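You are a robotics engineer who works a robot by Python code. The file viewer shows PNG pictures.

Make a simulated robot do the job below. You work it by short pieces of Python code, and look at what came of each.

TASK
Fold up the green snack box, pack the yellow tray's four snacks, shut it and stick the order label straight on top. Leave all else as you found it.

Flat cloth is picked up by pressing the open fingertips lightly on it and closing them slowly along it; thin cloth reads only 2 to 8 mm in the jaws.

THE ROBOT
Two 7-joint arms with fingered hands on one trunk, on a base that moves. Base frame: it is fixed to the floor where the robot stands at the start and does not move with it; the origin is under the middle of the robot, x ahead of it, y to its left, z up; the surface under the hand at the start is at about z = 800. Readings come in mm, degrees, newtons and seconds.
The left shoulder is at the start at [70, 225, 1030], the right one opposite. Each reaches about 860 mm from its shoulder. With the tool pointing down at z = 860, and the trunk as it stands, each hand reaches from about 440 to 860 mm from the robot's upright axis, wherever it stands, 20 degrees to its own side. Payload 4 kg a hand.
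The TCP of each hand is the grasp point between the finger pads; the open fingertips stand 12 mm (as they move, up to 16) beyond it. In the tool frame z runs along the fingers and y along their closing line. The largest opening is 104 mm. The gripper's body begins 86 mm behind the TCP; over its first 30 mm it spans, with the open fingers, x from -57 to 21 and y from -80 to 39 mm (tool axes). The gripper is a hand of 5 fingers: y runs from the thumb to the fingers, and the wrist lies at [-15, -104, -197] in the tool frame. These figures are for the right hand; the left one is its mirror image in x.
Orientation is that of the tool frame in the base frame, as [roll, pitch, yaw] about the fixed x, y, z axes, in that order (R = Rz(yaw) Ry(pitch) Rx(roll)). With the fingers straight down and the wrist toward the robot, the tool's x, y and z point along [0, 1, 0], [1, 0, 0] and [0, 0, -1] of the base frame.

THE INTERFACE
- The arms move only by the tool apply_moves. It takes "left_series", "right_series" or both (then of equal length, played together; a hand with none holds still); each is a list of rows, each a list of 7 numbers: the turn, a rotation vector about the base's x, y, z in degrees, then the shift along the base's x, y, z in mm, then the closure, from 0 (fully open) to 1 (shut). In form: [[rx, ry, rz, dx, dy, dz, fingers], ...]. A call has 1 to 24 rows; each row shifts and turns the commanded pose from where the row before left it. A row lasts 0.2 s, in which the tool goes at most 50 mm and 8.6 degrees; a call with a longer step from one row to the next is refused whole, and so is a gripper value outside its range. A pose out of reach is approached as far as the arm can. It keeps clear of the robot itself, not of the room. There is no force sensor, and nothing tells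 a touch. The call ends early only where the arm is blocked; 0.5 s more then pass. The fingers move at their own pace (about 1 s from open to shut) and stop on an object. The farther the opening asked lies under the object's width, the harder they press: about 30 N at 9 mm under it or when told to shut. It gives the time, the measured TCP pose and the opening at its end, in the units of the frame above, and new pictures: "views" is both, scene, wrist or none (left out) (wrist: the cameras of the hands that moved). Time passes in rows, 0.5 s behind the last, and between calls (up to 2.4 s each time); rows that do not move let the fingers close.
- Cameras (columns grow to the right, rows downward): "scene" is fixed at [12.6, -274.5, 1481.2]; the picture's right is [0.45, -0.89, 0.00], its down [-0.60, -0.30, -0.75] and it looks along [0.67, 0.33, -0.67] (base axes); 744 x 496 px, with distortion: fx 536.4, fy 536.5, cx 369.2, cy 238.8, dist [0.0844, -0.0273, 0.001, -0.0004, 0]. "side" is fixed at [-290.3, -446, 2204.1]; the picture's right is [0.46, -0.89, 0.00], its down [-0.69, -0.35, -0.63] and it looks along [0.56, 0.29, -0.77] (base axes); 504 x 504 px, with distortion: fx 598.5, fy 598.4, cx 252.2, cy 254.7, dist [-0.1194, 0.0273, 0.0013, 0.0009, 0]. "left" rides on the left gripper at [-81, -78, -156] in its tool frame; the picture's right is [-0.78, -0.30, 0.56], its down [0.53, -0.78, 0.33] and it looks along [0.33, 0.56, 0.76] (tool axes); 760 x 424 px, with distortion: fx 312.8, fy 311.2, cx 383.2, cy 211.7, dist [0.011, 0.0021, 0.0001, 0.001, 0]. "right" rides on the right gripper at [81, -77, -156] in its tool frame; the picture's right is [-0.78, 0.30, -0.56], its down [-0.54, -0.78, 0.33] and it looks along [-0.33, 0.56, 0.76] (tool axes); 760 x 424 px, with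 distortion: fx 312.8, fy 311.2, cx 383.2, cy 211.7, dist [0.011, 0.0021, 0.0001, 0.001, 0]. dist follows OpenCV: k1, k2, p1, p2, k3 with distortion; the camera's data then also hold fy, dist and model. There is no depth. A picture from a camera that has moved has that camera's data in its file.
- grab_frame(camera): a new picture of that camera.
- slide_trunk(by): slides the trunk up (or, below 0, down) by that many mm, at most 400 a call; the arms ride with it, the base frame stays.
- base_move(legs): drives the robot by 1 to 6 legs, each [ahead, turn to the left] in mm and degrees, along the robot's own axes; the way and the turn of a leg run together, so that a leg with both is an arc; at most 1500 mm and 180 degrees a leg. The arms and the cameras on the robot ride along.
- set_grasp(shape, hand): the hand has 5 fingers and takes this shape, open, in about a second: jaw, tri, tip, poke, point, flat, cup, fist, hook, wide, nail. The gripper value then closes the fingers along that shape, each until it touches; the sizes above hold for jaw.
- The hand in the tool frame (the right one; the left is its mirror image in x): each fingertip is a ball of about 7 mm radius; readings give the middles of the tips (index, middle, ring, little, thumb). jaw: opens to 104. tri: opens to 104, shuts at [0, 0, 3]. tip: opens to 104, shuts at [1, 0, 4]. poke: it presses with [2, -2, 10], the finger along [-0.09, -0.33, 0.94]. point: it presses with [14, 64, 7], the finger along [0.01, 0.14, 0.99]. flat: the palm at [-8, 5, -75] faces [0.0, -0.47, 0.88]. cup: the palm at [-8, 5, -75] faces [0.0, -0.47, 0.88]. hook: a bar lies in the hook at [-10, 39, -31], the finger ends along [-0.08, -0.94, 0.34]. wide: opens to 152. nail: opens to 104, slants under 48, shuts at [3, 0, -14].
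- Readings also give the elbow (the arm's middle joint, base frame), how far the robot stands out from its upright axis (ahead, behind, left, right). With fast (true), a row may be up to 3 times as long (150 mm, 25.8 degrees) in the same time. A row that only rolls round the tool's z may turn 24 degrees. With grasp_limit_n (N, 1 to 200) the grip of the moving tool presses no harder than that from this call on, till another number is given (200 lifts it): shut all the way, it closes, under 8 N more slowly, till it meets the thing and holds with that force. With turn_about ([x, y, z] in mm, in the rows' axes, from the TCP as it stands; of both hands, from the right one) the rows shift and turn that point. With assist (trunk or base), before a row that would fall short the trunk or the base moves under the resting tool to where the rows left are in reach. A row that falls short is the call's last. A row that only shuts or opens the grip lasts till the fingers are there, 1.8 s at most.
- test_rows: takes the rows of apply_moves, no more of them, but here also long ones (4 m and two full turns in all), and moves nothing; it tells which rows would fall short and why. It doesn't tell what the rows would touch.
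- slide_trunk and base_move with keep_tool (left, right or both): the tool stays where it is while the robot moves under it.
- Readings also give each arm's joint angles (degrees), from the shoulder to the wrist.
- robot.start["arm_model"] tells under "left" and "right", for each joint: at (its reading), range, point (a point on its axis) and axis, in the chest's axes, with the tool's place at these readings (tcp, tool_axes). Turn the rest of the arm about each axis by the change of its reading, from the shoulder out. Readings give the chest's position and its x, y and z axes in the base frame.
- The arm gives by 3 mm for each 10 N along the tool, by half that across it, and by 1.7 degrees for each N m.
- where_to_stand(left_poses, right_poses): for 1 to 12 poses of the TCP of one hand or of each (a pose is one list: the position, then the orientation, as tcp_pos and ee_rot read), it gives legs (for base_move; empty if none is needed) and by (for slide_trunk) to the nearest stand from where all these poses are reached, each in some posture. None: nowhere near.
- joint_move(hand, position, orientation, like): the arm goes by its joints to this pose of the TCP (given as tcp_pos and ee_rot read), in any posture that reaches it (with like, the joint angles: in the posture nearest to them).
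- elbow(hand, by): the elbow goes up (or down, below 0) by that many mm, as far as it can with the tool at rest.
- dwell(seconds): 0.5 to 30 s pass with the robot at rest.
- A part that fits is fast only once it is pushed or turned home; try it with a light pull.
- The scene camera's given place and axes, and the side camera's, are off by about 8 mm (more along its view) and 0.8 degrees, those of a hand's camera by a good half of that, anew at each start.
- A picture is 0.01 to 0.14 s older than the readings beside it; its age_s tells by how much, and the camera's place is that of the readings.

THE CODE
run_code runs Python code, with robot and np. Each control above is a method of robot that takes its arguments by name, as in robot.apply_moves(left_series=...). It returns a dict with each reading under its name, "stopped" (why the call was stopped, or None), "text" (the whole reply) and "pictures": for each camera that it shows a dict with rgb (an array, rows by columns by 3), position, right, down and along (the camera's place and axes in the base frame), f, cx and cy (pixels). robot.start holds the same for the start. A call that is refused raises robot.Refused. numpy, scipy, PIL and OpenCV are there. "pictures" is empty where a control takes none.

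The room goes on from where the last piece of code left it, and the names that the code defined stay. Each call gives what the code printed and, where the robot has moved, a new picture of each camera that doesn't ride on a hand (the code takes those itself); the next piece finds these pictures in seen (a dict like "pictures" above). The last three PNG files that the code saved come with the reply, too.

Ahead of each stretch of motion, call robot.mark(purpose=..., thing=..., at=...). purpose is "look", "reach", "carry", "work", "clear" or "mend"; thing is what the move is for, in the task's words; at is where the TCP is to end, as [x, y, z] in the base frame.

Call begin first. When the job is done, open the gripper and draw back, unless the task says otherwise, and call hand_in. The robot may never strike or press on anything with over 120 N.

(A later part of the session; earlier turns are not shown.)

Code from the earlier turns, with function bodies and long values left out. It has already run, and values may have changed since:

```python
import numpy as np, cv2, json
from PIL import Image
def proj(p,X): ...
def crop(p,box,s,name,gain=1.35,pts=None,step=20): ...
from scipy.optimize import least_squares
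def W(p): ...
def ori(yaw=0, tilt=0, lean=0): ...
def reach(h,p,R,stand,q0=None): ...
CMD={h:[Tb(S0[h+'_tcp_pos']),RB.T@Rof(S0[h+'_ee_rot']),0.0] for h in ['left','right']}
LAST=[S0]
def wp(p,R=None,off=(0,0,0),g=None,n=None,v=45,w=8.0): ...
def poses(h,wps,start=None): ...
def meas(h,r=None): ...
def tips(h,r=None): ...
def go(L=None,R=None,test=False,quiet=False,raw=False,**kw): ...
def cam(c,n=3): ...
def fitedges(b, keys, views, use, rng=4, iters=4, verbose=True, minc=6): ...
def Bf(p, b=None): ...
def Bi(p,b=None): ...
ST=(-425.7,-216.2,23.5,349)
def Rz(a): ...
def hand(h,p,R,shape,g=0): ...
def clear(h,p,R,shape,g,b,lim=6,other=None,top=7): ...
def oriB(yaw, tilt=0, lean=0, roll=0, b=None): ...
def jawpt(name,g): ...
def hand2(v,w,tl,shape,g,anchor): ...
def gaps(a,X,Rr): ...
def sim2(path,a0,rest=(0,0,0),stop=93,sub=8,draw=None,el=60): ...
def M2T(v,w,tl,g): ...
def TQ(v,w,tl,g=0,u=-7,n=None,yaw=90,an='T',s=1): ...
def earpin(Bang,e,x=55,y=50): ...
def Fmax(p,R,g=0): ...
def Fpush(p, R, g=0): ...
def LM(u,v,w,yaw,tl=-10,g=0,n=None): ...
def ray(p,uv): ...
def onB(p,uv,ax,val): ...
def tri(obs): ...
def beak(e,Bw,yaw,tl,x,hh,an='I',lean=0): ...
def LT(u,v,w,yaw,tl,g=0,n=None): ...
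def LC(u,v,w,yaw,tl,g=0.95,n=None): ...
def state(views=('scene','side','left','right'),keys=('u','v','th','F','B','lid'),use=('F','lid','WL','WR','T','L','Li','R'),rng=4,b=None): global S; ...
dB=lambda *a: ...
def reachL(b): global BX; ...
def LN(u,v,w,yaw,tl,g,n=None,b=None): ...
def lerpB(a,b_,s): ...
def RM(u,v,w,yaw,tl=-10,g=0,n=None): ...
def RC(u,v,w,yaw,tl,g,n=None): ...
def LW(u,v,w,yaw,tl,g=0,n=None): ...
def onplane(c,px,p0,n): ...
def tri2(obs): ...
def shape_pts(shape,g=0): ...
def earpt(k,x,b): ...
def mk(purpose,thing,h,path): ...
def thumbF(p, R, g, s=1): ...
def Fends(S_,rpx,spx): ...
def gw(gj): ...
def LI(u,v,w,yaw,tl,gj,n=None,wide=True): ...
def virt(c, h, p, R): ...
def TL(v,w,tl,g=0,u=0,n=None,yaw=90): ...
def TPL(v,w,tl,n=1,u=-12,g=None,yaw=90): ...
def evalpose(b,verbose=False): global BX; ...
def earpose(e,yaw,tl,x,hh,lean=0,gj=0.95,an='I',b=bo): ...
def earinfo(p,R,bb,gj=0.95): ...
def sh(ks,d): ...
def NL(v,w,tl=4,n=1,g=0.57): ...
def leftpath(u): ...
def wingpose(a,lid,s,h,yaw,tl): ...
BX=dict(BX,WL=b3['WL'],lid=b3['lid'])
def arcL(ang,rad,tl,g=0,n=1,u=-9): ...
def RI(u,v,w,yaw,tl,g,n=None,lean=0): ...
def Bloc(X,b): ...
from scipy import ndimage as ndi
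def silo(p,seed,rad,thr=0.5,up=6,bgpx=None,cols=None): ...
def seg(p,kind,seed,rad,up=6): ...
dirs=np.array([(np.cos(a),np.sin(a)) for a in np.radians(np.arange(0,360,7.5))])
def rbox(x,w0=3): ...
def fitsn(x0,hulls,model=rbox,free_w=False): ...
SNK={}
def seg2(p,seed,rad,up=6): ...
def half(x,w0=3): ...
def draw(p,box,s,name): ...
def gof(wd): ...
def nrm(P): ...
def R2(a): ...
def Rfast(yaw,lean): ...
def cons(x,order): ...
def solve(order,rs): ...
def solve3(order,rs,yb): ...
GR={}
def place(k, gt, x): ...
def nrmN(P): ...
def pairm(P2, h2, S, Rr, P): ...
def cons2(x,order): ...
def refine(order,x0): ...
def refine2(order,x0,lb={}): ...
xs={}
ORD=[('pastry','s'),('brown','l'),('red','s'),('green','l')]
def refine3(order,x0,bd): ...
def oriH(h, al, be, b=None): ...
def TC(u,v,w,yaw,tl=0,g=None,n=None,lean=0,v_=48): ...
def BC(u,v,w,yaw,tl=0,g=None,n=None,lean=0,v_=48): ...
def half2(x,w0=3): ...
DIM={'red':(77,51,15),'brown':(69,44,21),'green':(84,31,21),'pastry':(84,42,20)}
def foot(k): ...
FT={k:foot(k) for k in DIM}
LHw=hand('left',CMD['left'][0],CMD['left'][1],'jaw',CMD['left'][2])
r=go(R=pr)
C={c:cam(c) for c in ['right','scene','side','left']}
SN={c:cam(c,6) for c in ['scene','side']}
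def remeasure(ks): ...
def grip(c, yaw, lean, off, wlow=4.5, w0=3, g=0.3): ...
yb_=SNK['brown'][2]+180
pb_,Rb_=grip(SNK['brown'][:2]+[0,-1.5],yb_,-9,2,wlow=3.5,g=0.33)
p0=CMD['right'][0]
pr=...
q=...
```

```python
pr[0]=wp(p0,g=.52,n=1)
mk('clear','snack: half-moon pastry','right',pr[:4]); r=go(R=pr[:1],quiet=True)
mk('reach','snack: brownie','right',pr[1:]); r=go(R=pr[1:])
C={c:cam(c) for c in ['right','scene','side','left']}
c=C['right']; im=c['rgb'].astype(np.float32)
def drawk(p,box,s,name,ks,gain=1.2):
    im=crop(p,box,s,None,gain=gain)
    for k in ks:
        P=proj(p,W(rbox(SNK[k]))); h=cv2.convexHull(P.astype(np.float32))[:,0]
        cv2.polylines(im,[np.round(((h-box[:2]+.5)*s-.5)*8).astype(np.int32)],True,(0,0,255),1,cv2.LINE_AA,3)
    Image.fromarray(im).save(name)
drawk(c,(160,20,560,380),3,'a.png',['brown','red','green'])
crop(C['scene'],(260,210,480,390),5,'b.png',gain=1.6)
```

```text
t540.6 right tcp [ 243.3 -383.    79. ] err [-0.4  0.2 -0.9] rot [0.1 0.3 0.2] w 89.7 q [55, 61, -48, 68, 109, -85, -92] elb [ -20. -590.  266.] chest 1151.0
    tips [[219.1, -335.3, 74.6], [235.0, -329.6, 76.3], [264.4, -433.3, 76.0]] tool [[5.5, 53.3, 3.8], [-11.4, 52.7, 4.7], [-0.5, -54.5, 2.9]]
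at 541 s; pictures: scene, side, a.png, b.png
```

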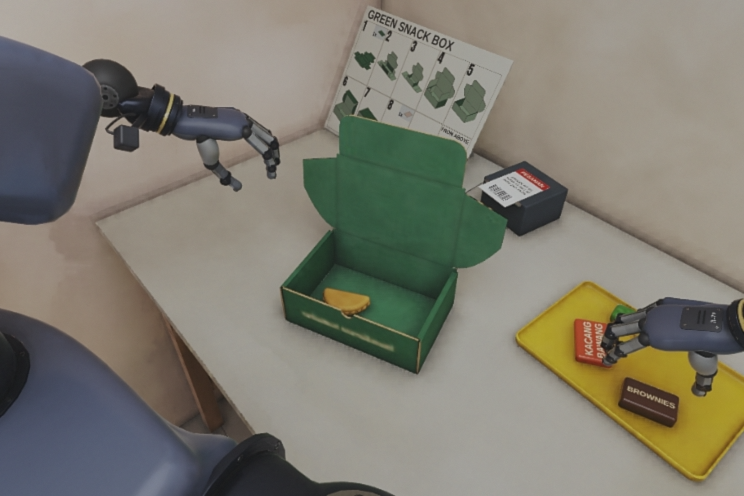

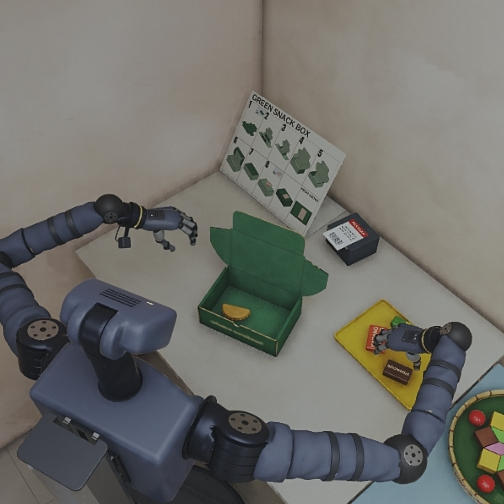

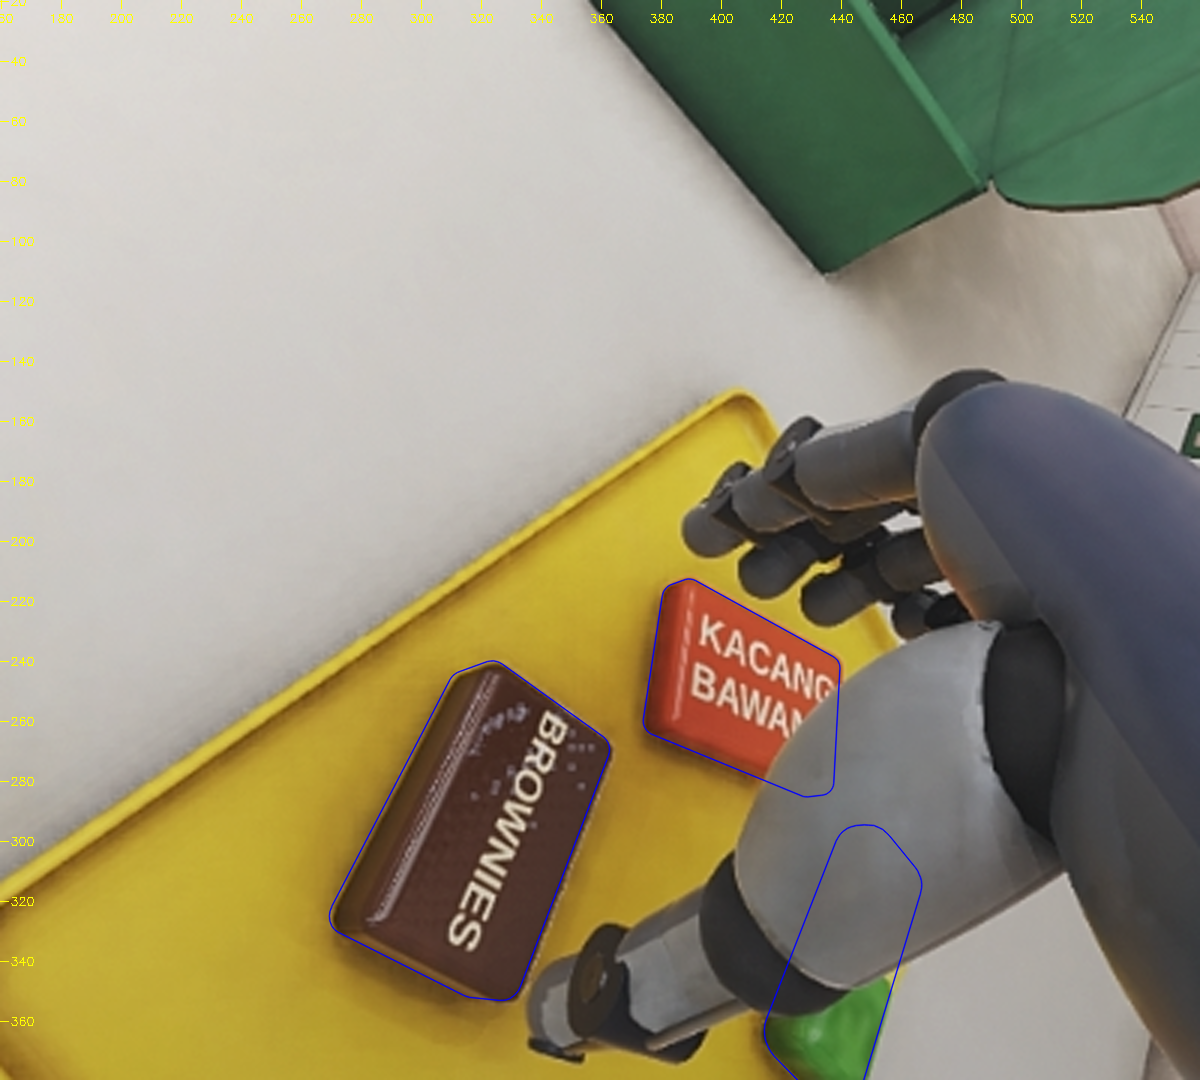

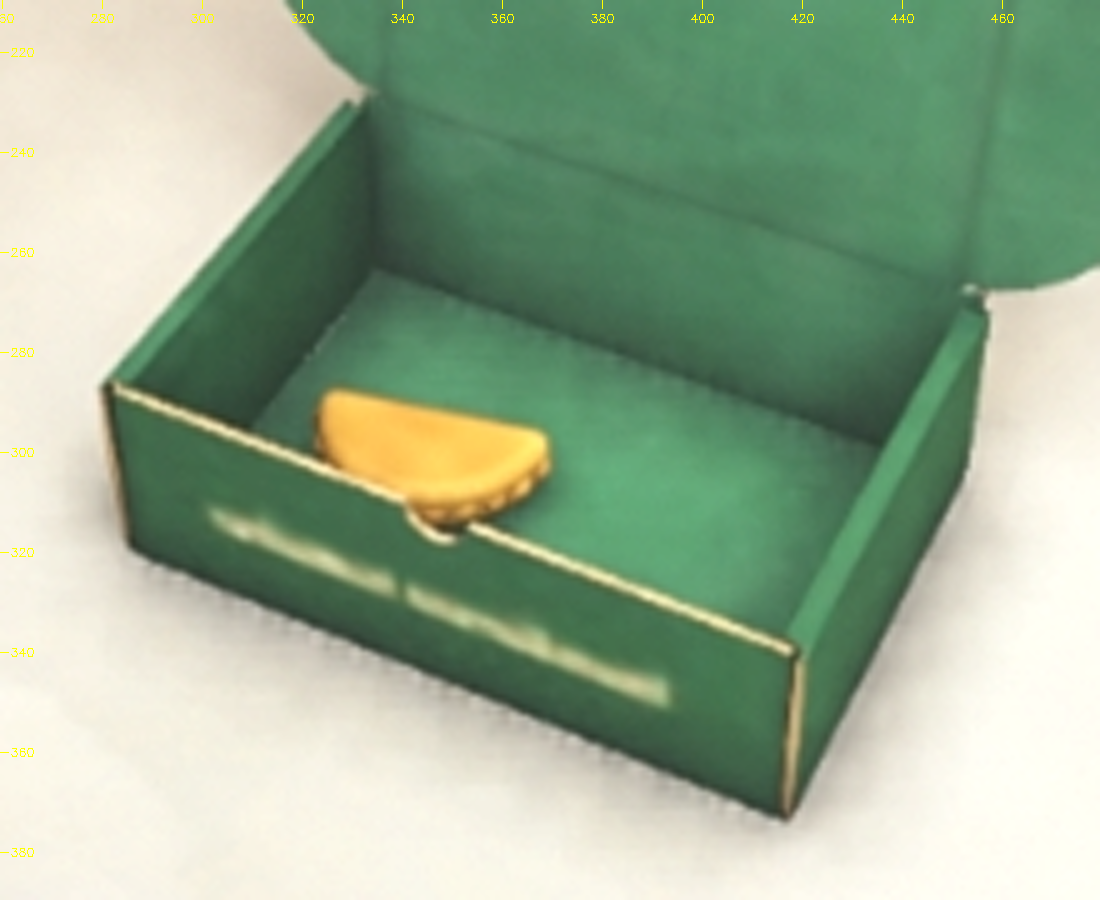

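```python
pb_=pb_+[0.3,1.2,0]
pr=[wp(pb_+[-1,3,28],Rb_,g=.14,n=1),wp(pb_+[0,0,6],Rb_,g=.17,n=1),wp(pb_+[0,0,0],Rb_,g=.2,n=1),wp(pb_,Rb_,g=.48,n=1),wp(pb_,Rb_,g=.48,n=1)]
mk('reach','snack: brownie','right',pr); r=go(R=pr,grasp_limit_n=8); pg=meas('right',r)
pr=[wp(pb_+[0,0,10],n=1),wp(pb_+[-5,10,45],n=1)]
mk('carry','snack: brownie','right',pr); r=go(R=pr)
C={c:cam(c) for c in ['right','scene','side']}
crop(C['right'],(240,130,540,380),4,'a.png',gain=1.3,pts=proj(C['right'],W(tips('right'))))
crop(C['scene'],(580,290,744,460),6,'b.png',gain=1.4)
```

```text
t542.5 right tcp [ 248.3 -394.8   17. ] err [ 0.3  1.2 -0.9] rot [-0.1  0.3  0.1] w 66.7 q [50, 58, -48, 61, 108, -81, -100] elb [ -26. -583.  244.] chest 1151.0
    tips [[229.0, -358.9, 11.9], [243.9, -352.5, 14.4], [262.3, -432.1, 13.4]] tool [[5.4, 40.5, 4.3], [-11.0, 41.0, 4.3], [1.3, -39.8, 3.4]]
t543.4 right tcp [ 243.7 -386.1   63.8] err [ 0.6 -0.   0.9] rot [-0.2  0.2  0.1] w 66.5 q [55, 62, -50, 67, 109, -83, -93] elb [ -26. -594.  261.] chest 1149.0
    tips [[224.4, -350.2, 58.7], [239.2, -343.7, 61.1], [257.6, -423.3, 60.3]] tool [[5.4, 40.5, 4.3], [-11.0, 41.0, 4.3], [1.3, -39.8, 3.4]]
at 543 s; pictures: scene, side, a.png, b.png
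```

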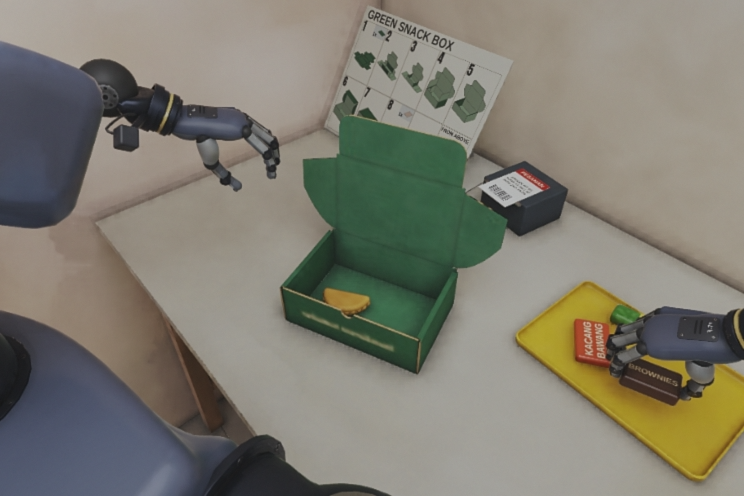

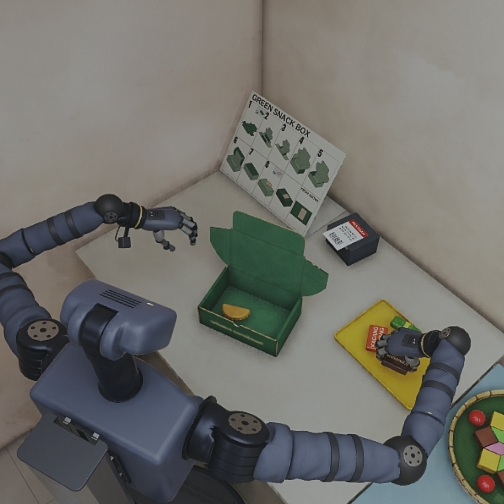

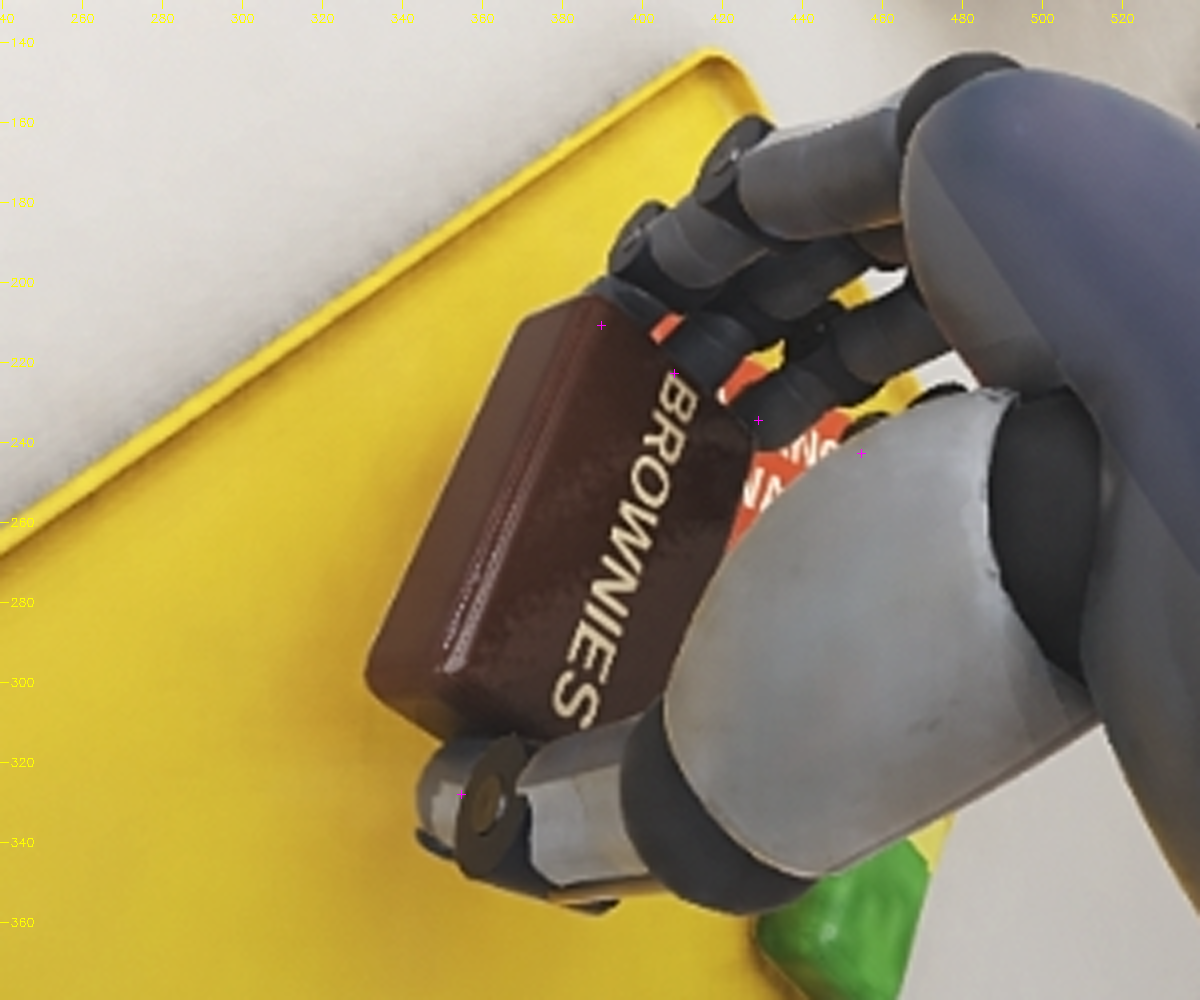

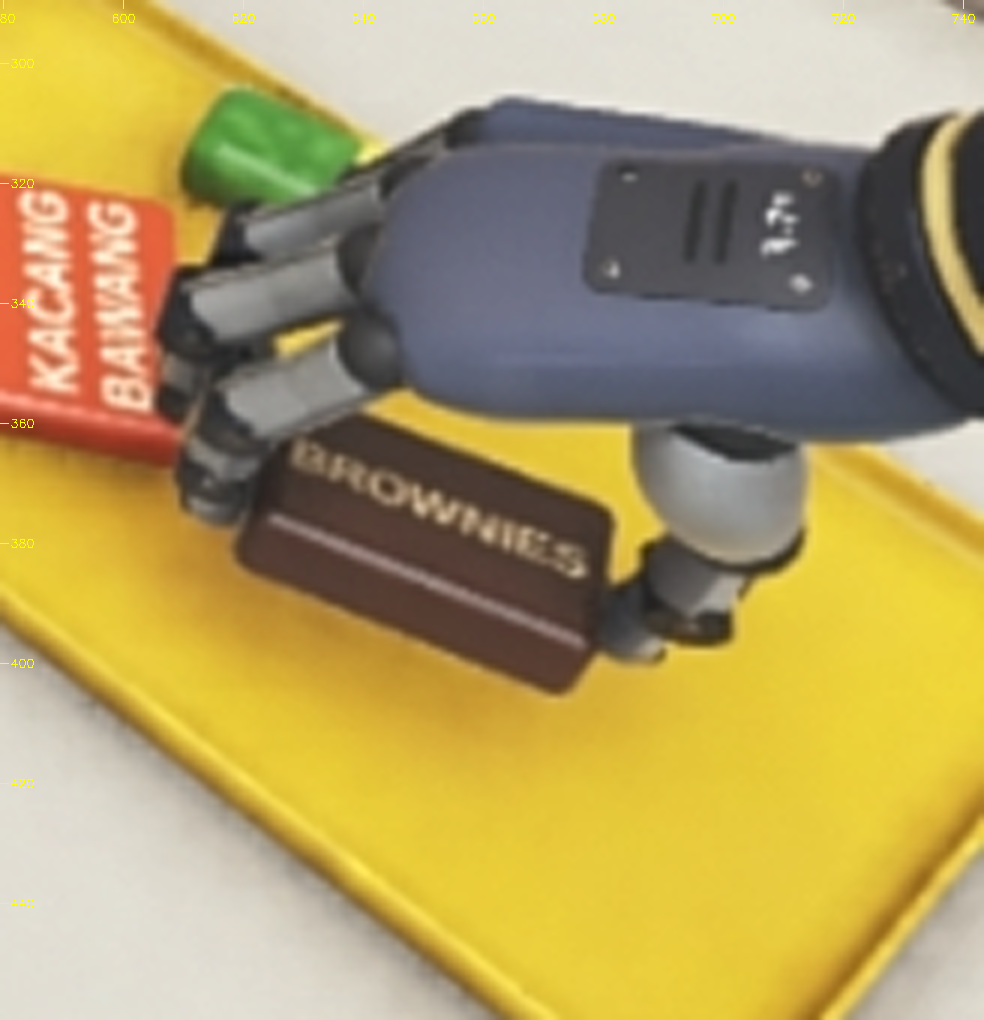

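```python
def segc(p,test,box,up=6):
    x0,y0,x1,y1=box; im=cv2.resize(p['rgb'][y0:y1,x0:x1].astype(np.float32),None,fx=up,fy=up,interpolation=cv2.INTER_CUBIC)
    m=ndi.binary_opening(test(im[...,0],im[...,1],im[...,2]),iterations=up+2); lab,n=ndi.label(m); i=1+np.argmax([(lab==i).sum() for i in range(1,n+1)])
    hull=cv2.convexHull(np.argwhere(lab==i)[:,::-1].astype(np.int32))[:,0]; return (hull+.5)/up-.5+[x0,y0]
C['left']=cam('left')
org=lambda r,g,b:(r>1.1*g)&(r>1.8*b)
hs=[(C['side'],segc(C['side'],org,(215,295,260,325))),(C['left'],segc(C['left'],org,(520,170,600,260),3))]
def fitpose(x0,hs,model,w0=2.5):
    def f(y):
        P=W(model(np.r_[y,x0[3:]],w0)); return np.concatenate([(proj(p,P)@dirs.T).max(0)-(h@dirs.T).max(0) for p,h in hs])
    s=least_squares(f,x0[:3],loss='cauchy',f_scale=1); print('box frame',Bi(np.r_[s.x[:2],0])[:2].round(1),round(s.x[2]-BX['th'],1),'med',np.median(abs(s.fun)).round(2)); return np.r_[s.x,x0[3:]]
c0=Bf((9,48,0)); xp=fitpose(np.array([c0[0],c0[1],35,84.4,41.3,21]),hs,half2)
PLACED={'pastry':((FT['pastry']-[21,0])@R2(xp[2]).T+xp[:2],21)}
def snclear(p,R,g,h='right'):
    N,X,Rr=hand(h,p,R,'jaw',g); o=[]
    for k,(P,hh) in PLACED.items():
        n2,c2=nrm(P); d2=(X[:,:2]@n2.T-c2).max(1); dz=X[:,2]-hh-2.5
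        d=np.where((d2>0)&(dz>0),np.hypot(d2,dz),np.maximum(d2,dz))-Rr; o.append(f'{k}/{N[d.argmin()]}:{d.min():.0f}')
    return ' '.join(o)
for u_,v_,yaw in ((-36.5,-46.5,90),(-36.5,-48,90),(-36.5,-48,94),(-36,-49,96)):
    for g in (.36,.28):
        p,R=Bf((u_,v_,16.5)),oriB(yaw,0,-9); print(u_,v_,yaw,g,clear('right',p,R,'jaw',g,BX,lim=10,top=5),snclear(p,R,g))
crop(C['left'],(440,60,680,320),4,'b.png',gain=1.5,pts=proj(C['left'],W(np.c_[PLACED['pastry'][0],np.full(9,12)])))
```

```text
box frame [ 9.1 46.6] 10.8 med 0.52
-36.5 -46.5 90 0.36 indextip/base:2 thumbtip/base:4 middletip/base:5 indextip/table:5 thenar/Ri:7 pastry/ringtip:4
-36.5 -46.5 90 0.28 indextip/base:3 thumbtip/base:4 middletip/base:5 indextip/table:5 thenar/Ri:6 pastry/ringtip:2
-36.5 -48 90 0.36 indextip/base:2 thumbtip/base:4 middletip/base:5 thenar/Ri:5 indextip/table:5 pastry/middle:5
-36.5 -48 90 0.28 indextip/base:3 thumbtip/base:4 thenar/Ri:4 middletip/base:5 thumbtip/Ri:5 pastry/ringtip:3
-36.5 -48 94 0.36 indextip/base:2 thumbtip/base:4 middletip/base:5 thenar/Ri:5 indextip/table:5 pastry/ringtip:5
-36.5 -48 94 0.28 indextip/base:3 thumbtip/base:4 thenar/Ri:4 middletip/base:5 thumbtip/Ri:5 pastry/ringtip:3
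-36 -49 96 0.36 indextip/base:2 thenar/Ri:3 thumbtip/base:4 middletip/base:5 index/F:5 pastry/ringtip:6
-36 -49 96 0.28 thenar/Ri:2 indextip/base:3 thumbtip/base:4 thumbtip/Ri:4 thumb/Ri:4 pastry/ringtip:3
at 543 s; pictures: b.png
```

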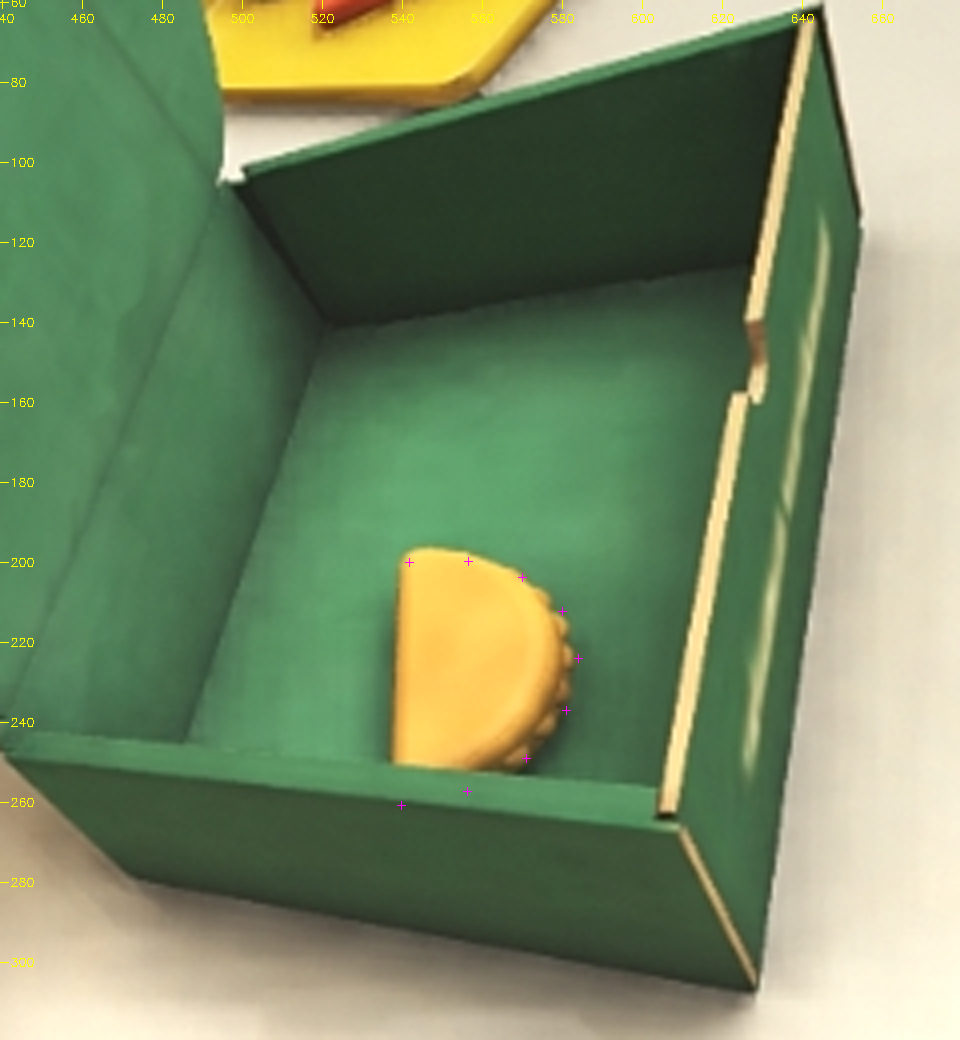

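```python
L9=-9
pr=[BC(8,-340,100,89,0,lean=L9),BC(-12,-215,124,90,0,lean=L9),BC(-22,-85,124,91,0,lean=L9),BC(-25,-42,108,91,0,lean=L9,n=1),BC(-28,-37,72,91,0,lean=L9,n=1),BC(-32,-42,44,91,0,lean=L9,n=1),BC(-36,-46.5,25,91,0,lean=L9,n=1),BC(-36,-46.5,16,91,0,lean=L9,n=1)]
for p,R,g in poses('right',pr): print(Bi(p).round(0),clear('right',p,R,'jaw',0.36,BX,lim=25,top=3),snclear(p,R,.36))
mk('carry','snack: brownie','right',pr)
r=go(R=pr)
print(Bi(meas('right',r)[0]).round(1))
C={c:cam(c) for c in ['right','scene','side','left']}
crop(C['right'],(120,20,620,400),3,'a.png',gain=1.4)
crop(C['left'],(440,40,680,300),4,'b.png',gain=1.5)
```

```text
[  11. -376.   81.]  pastry/middle:327
[   8. -340.  100.]  pastry/middle:297
[   1. -298.  108.]  pastry/middle:260
[  -5. -257.  116.]  pastry/middle:225
[ -12. -215.  124.]  pastry/middle:193
[ -15. -172.  124.]  pastry/middle:158
[ -19. -128.  124.]  pastry/middletip:128
[-22. -85. 124.]  pastry/middletip:103
[-25. -42. 108.]  pastry/indextip:76
[-28. -37.  72.] thumbtip/Rs:20 thumb/Rs:20 thumbtip/Ri:20 pastry/middletip:40
[-32. -42.  44.] thenar/Rs:12 thenar/Ri:12 thumb/Rs:13 pastry/middletip:16
[-36. -46.  25.] thenar/Ri:6 thumb/Ri:8 thenar/FR:9 pastry/ringtip:7
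[-36. -46.  16.] indextip/base:2 thumbtip/base:4 middletip/base:4 pastry/ringtip:4
t546.4 right tcp [ 57.7 -67.6  15.4] err [ 2.2  0.3 -0.6] rot [ 0.1 -0.1  0.2] w 66.5 q [54, 37, -66, 100, 78, -61, -41] elb [   9. -470.  192.] chest 1147.8
    tips [[36.9, -32.5, 10.4], [51.5, -25.5, 13.0], [73.2, -104.3, 11.8]] tool [[5.4, 40.5, 4.3], [-11.0, 41.0, 4.3], [1.3, -39.8, 3.4]]
[-33.9 -47.1  15.4]
at 546 s; pictures: scene, side, a.png, b.png
```

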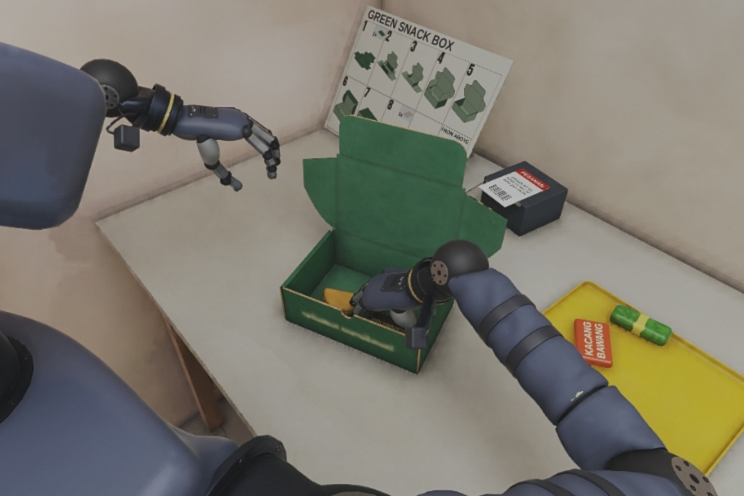

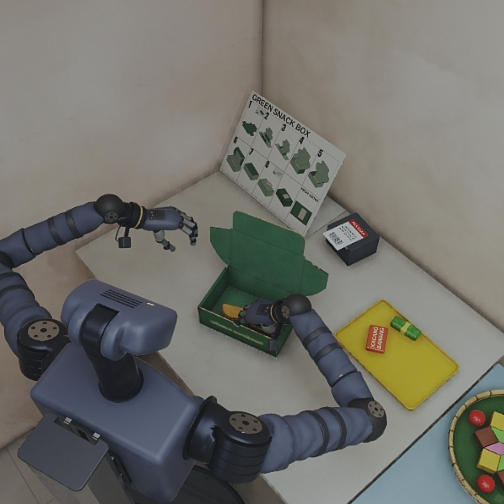

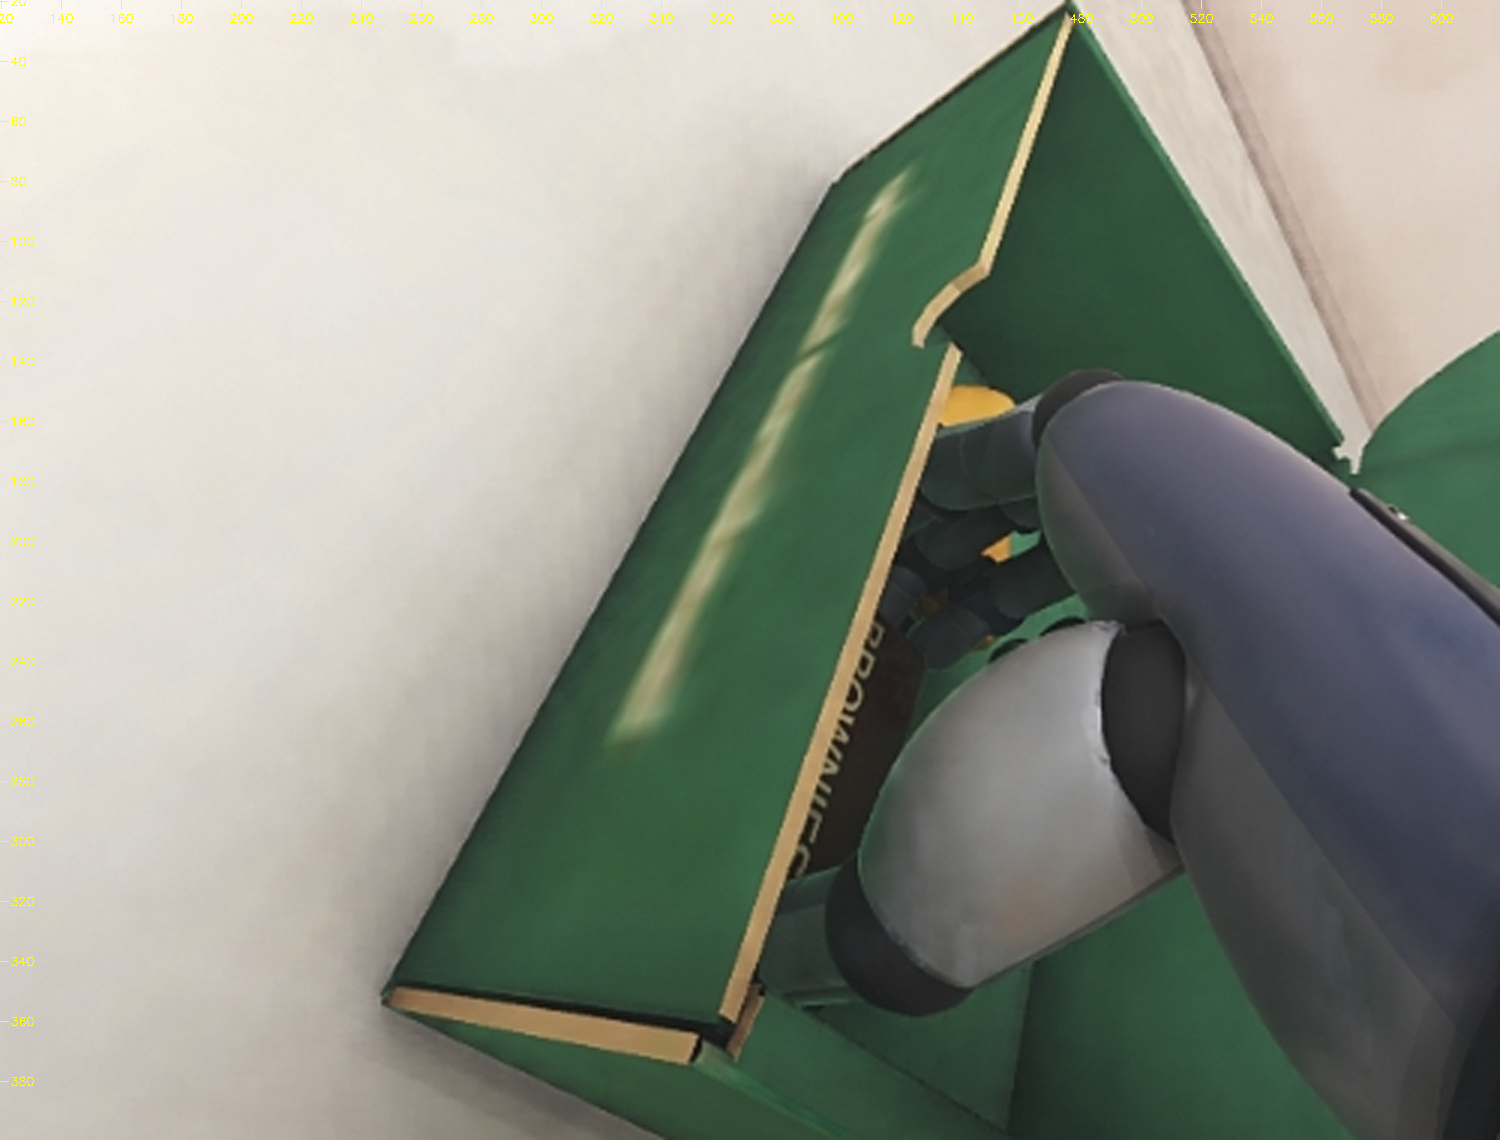

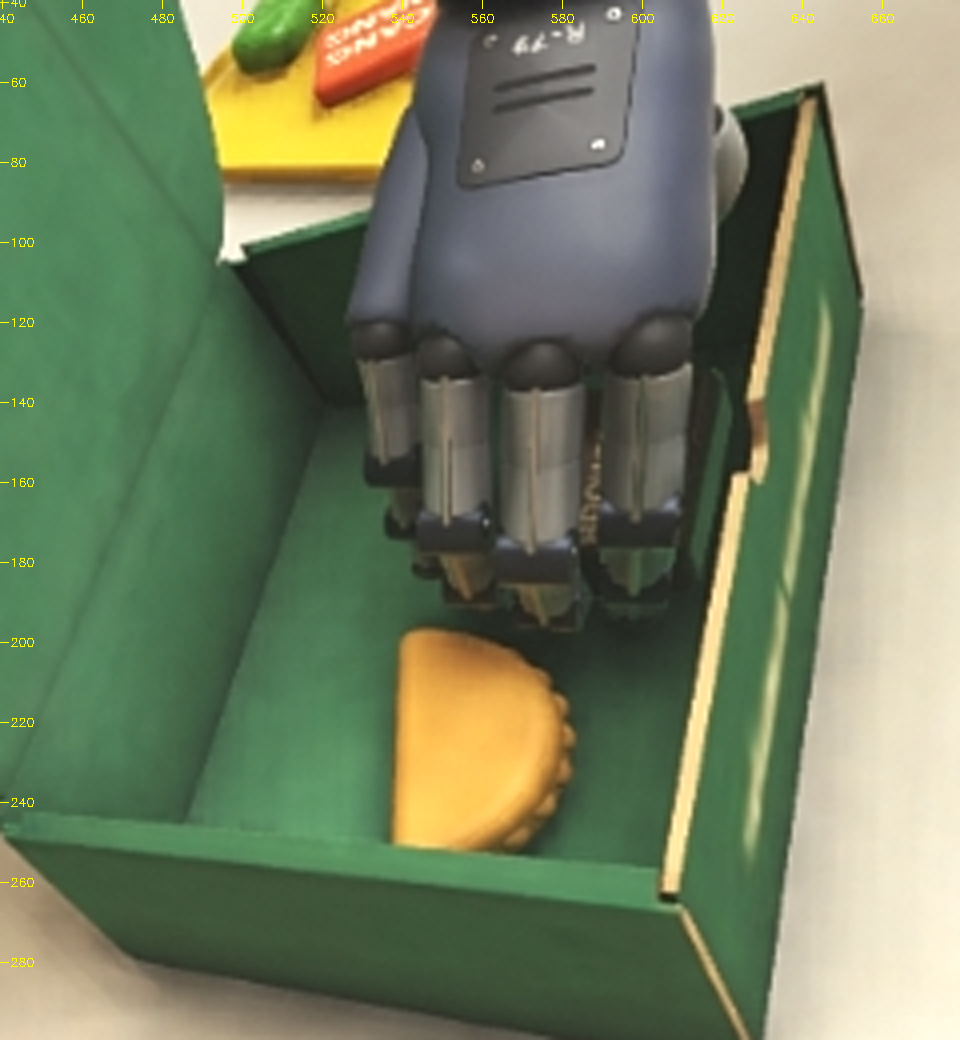

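```python
yr_=SNK['red'][2]+90; LR=-14
pr_,Rr_=grip(SNK['red'][:2],yr_,LR,6,wlow=2.0,g=0.5); print(pr_,yr_,[ (pr_+Rr_@jawpt(k,.5)).round(1) for k in 'IMRT'])
p0=CMD['right'][0]
pr=[wp(p0,g=.28,n=1),wp(p0+dB(0,0,20),g=.28,n=1),BC(-30,-40,72,91,0,.29,lean=L9,n=1),BC(-24,-52,112,92,0,.3,lean=L9,n=1),BC(-12,-190,120,96,0,.31,lean=-11),wp(pr_+[-22,8,62],Rr_,g=.31,v=48,w=8.4)]
q=LAST[0]['right_joint angles']
for p,R,g in poses('right',pr):
    q,ep,er,_=reach('right',p,R,ST,q); print(Bi(p).round(0),np.round(q).astype(int),round(ep),clear('right',p,R,'jaw',g,BX,lim=20,top=3))
r_=go(R=pr+[wp(pr_,Rr_)],test=True)
if 'every row is in reach' in r_['text']:
    mk('clear','snack: brownie','right',pr[:4]); r=go(R=pr[:1],quiet=True)
    mk('reach','snack: red peanut pack','right',pr[1:]); r=go(R=pr[1:])
    C={c:cam(c) for c in ['right','scene','side','left']}
    drawk(C['right'],(160,20,560,380),3,'a.png',['red','green'])
    crop(C['left'],(440,40,680,300),4,'b.png',gain=1.5)
```

```text
[ 280.40441961 -293.13690325   17.04756642] 124.7555759712633 [array([ 257.5, -268.9,   12.2]), array([ 271.2, -259.4,   15.8]), array([ 282.9, -250. ,   23.7]), array([ 300.1, -320.5,   14.6])]
[-36. -46.  16.] [ 54  37 -66 100  78 -60 -41] 0 indextip/base:2 thumbtip/base:4 middletip/base:4
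[-36. -46.  36.] [ 56  37 -65 102  79 -62 -39] 0 thenar/Rs:6 thenar/Ri:6 thumb/Ri:6
[-30. -40.  72.] [ 60  36 -64 102  81 -66 -37] 0 thumbtip/Rs:15 thumb/Rs:15 thumbtip/Ri:15
[-24. -52. 112.] [ 63  37 -62 102  86 -70 -38] 0 
[-20. -98. 115.] [ 62  43 -59 102  90 -71 -45] 0 
[ -16. -144.  117.] [ 61  48 -57 101  95 -72 -53] 0 
[ -12. -190.  120.] [ 60  53 -55  99 100 -74 -61] 0 
[   8. -224.  110.] [ 60  53 -54  92 102 -76 -71] 0 
[  28. -258.  100.] [ 60  53 -53  83 104 -79 -80] 0 
[  47. -291.   89.] [ 61  52 -53  74 105 -82 -89] 0 
[  67. -325.   79.] [ 63  49 -53  63 105 -86 -99] 0 
13 rows; every row is in reach
right fingertips at the last pose, as now bent (base frame): [[604.0, -314.0, 813.0], [620.0, -311.0, 817.0], [635.0, -309.0, 825.0], [646.0, -309.0, 840.0], [624.0, -393.0, 815.0]]
t550.0 right tcp [ 257.4 -286.2   79. ] err [-1.  -1.1 -0. ] rot [0.  0.1 0.1] w 73.7 q [62, 49, -52, 63, 105, -86, -99] elb [  12. -532.  252.] chest 1151.1
    tips [[228.8, -253.2, 73.8], [241.7, -244.1, 77.6], [283.4, -322.7, 76.0]] tool [[5.7, 43.4, 4.0], [-10.5, 43.5, 4.1], [0.2, -44.8, 3.0]]
at 550 s; pictures: scene, side, a.png, b.png
```

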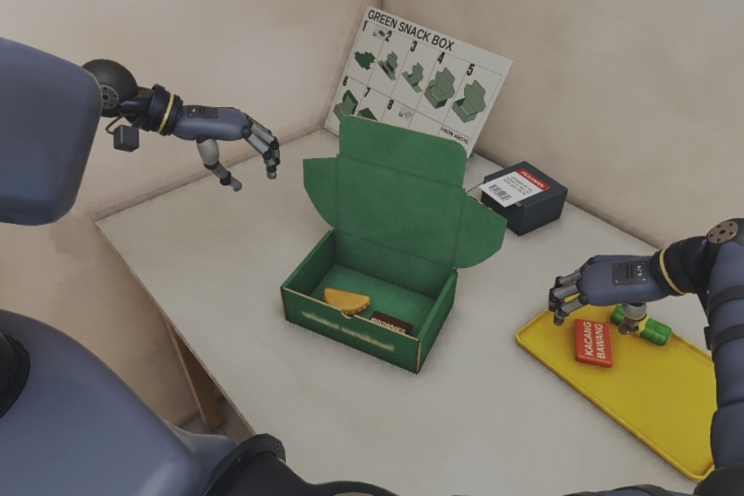

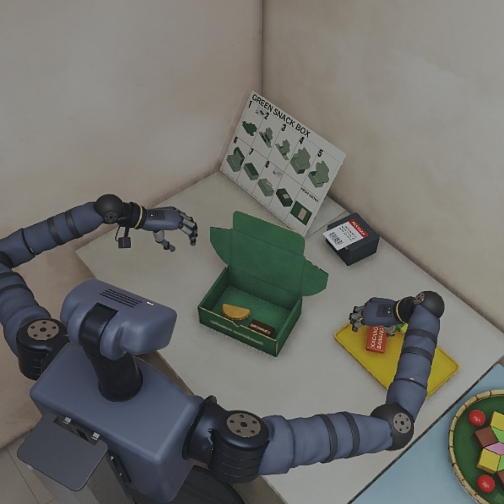

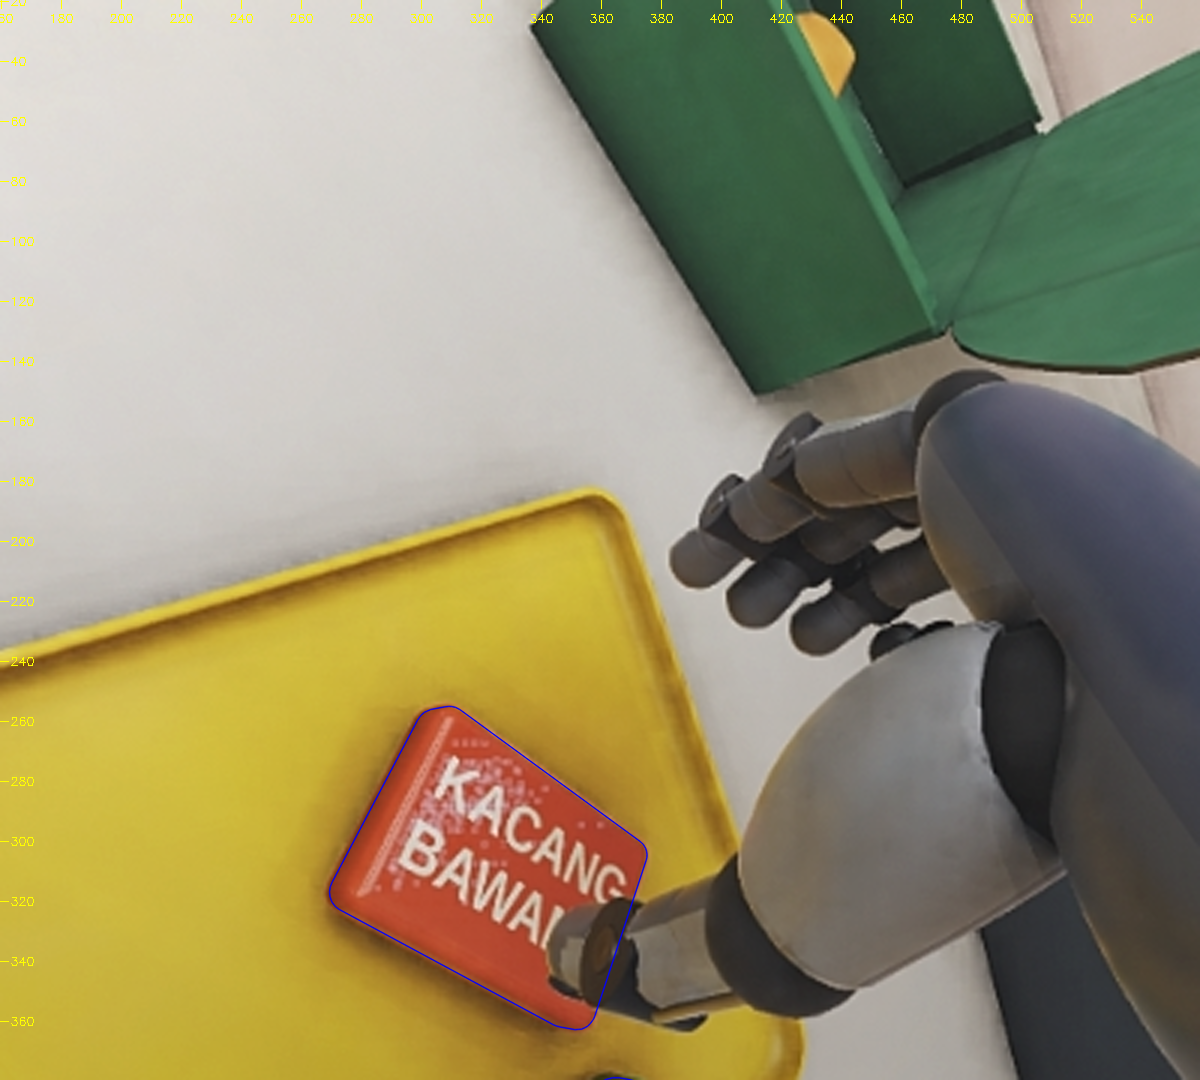

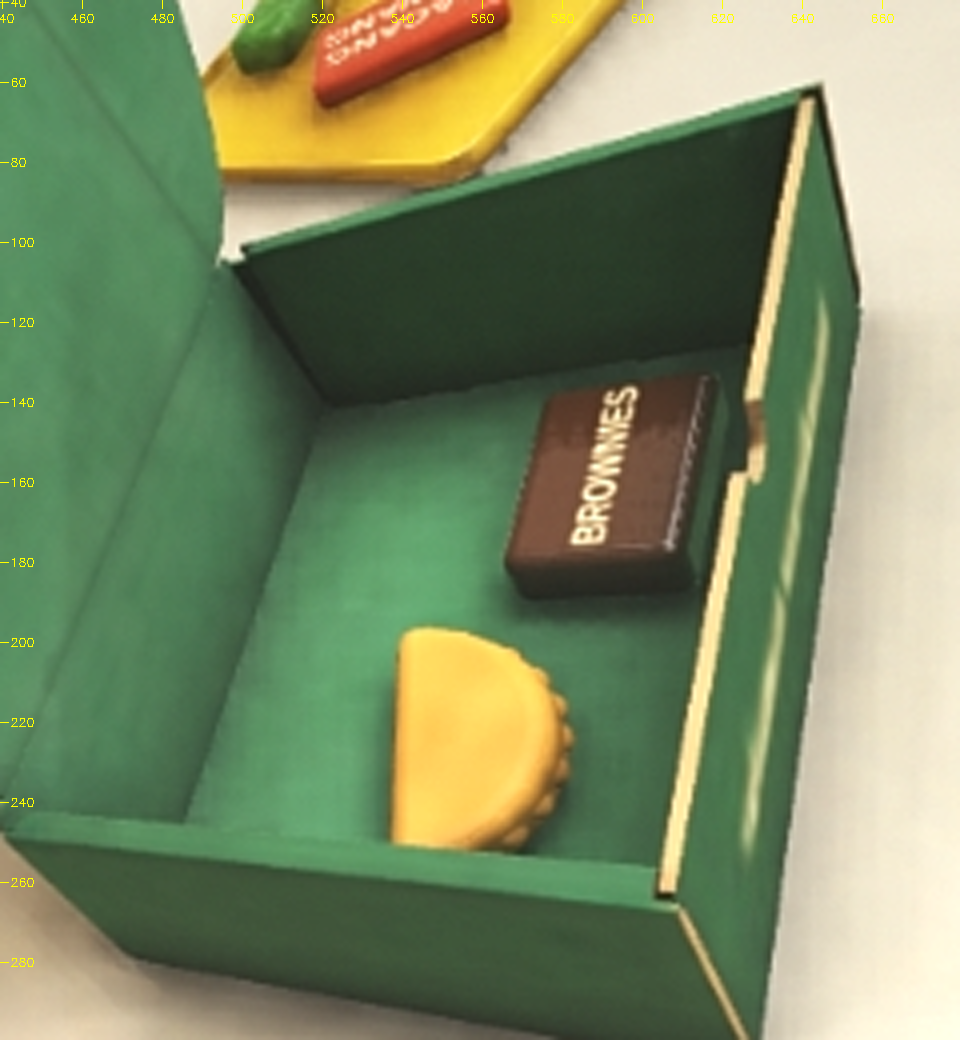

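```python
pr_=pr_+[0.5,0.5,-1.2]
pr=[wp(pr_+[-7,2,28],Rr_,g=.32,n=1),wp(pr_+[0,0,6],Rr_,g=.34,n=1),wp(pr_,Rr_,g=.37,n=1),wp(pr_,Rr_,g=.66,n=1),wp(pr_,Rr_,g=.66,n=1)]
mk('reach','snack: red peanut pack','right',pr); r=go(R=pr,grasp_limit_n=8); pg=meas('right',r)
pr=[wp(pr_+[0,0,10],n=1),wp(pr_+[-10,3,45],n=1)]
mk('carry','snack: red peanut pack','right',pr); r=go(R=pr)
C={c:cam(c) for c in ['right','scene','side','left']}
crop(C['right'],(240,130,540,380),4,'a.png',gain=1.3,pts=proj(C['right'],W(tips('right'))))
crop(C['scene'],(540,260,704,400),6,'b.png',gain=1.4)
V=[C['scene'],C['side'],C['left']]
b1=fitedges(BX,['u','v','th'],V,['F','L','R','lid','T','WL','WR'],rng=4,iters=4); BX.update(u=b1['u'],v=b1['v'],th=b1['th'])
brn=lambda r,g,b:(r>0.95*g)&(r<150)
hs=[(C['left'],segc(C['left'],brn,(555,125,625,200),3))]
c0=Bf((-30,-47,0)); xb=fitpose(np.array([c0[0],c0[1],113.8,69,44,21.4,4.3]),hs,rbox)
PLACED['brown']=(FT['brown']@R2(xb[2]-90).T+xb[:2],21)
dr=Rz(-yr_)@(np.r_[SNK['red'][:2],0]-pg[0]); print('red centre from TCP (along closing, across)',dr.round(1))
for u_,v_,yaw in ((26,-51,90),(26,-52,87),(25,-53,85),(28,-52,87)):
    for g in (.52,.44):
        p,R=Bf((u_,v_,15.3)),oriB(yaw,0,LR); cen=p+Rz(yaw+BX['th'])@[0,dr[1],0]; P=FT['red']@R2(yaw).T+Bi(cen)[:2]
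        print(u_,v_,yaw,g,clear('right',p,R,'jaw',g,BX,lim=12,top=7),snclear(p,R,g),P.min(0).round(0),P.max(0).round(0))
print(np.array([Bi(np.r_[q,0])[:2] for q in PLACED['brown'][0]]).round(0).tolist())
```

```text
t552.2 right tcp [ 280.9 -292.6   17.5] err [0.  0.  1.7] rot [0.1 0.2 0.1] w 46.1 q [60, 42, -52, 47, 103, -85, -111] elb [  22. -497.  235.] chest 1151.1
    tips [[259.4, -269.6, 12.4], [273.0, -260.6, 16.4], [299.9, -318.2, 14.3]] tool [[5.7, 31.2, 4.0], [-11.1, 30.8, 4.0], [-0.2, -31.9, 3.2]]
t553.1 right tcp [ 270.2 -289.3   62.1] err [-0.7  0.4  1.3] rot [0.  0.  0.1] w 46.0 q [62, 46, -51, 57, 103, -87, -103] elb [  18. -513.  247.] chest 1151.1
    tips [[248.9, -267.2, 55.9], [262.3, -257.3, 60.9], [289.3, -314.9, 59.0]] tool [[6.2, 30.3, 4.8], [-11.1, 30.8, 4.0], [-0.2, -31.9, 3.2]]
{'u': 70.8, 'v': -10.9, 'th': 22.7} n 924 med 0.47
box frame [-29.  -49.7] 91.6 med 0.72
red centre from TCP (along closing, across) [ -0.1  -8.  -17.5]
26 -51 90 0.52 indextip/base:1 thumbtip/base:3 indextip/table:3 middletip/base:4 thenar/Ri:4 thumbtip/table:5 thumb/Ri:6 pastry/middle:8 brown/index:15 [ -4. -76.] [ 73. -25.]
26 -51 90 0.44 indextip/base:1 thumbtip/base:3 thenar/Ri:3 indextip/table:3 middletip/base:4 thumb/Ri:5 thumbtip/table:5 pastry/index:5 brown/index:15 [ -4. -76.] [ 73. -25.]
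26 -52 87 0.52 indextip/base:1 thumbtip/base:3 indextip/table:3 middletip/base:4 thenar/Ri:4 thumbtip/table:5 thenar/BR:6 pastry/index:9 brown/index:17 [ -6. -80.] [ 74. -25.]
26 -52 87 0.44 indextip/base:1 thumbtip/base:3 thenar/Ri:3 indextip/table:3 middletip/base:4 thumb/Ri:5 thumbtip/table:5 pastry/index:6 brown/index:17 [ -6. -80.] [ 74. -25.]
25 -53 85 0.52 indextip/base:1 thumbtip/base:3 thenar/Ri:3 indextip/table:3 middletip/base:4 thumb/Ri:5 thumbtip/table:5 pastry/index:10 brown/thumbtip:16 [ -7. -82.] [ 73. -25.]
25 -53 85 0.44 indextip/base:1 thenar/Ri:2 thumbtip/base:3 indextip/table:3 middletip/base:4 thumb/Ri:4 thenar/BR:5 pastry/index:6 brown/thumbtip:18 [ -7. -82.] [ 73. -25.]
28 -52 87 0.52 indextip/base:1 thumbtip/base:3 indextip/table:3 middletip/base:4 thenar/Ri:4 littletip/B:5 thumbtip/table:5 pastry/index:9 brown/index:19 [ -4. -80.] [ 76. -25.]
28 -52 87 0.44 indextip/base:1 thumbtip/base:3 thenar/Ri:3 indextip/table:3 middletip/base:4 littletip/B:5 thumb/Ri:5 pastry/index:6 brown/index:19 [ -4. -80.] [ 76. -25.]
[[-8.0, -17.0], [-10.0, -15.0], [-50.0, -16.0], [-52.0, -18.0], [-50.0, -83.0], [-48.0, -85.0], [-8.0, -84.0], [-6.0, -82.0]]
at 553 s; pictures: scene, side, a.png, b.png
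```

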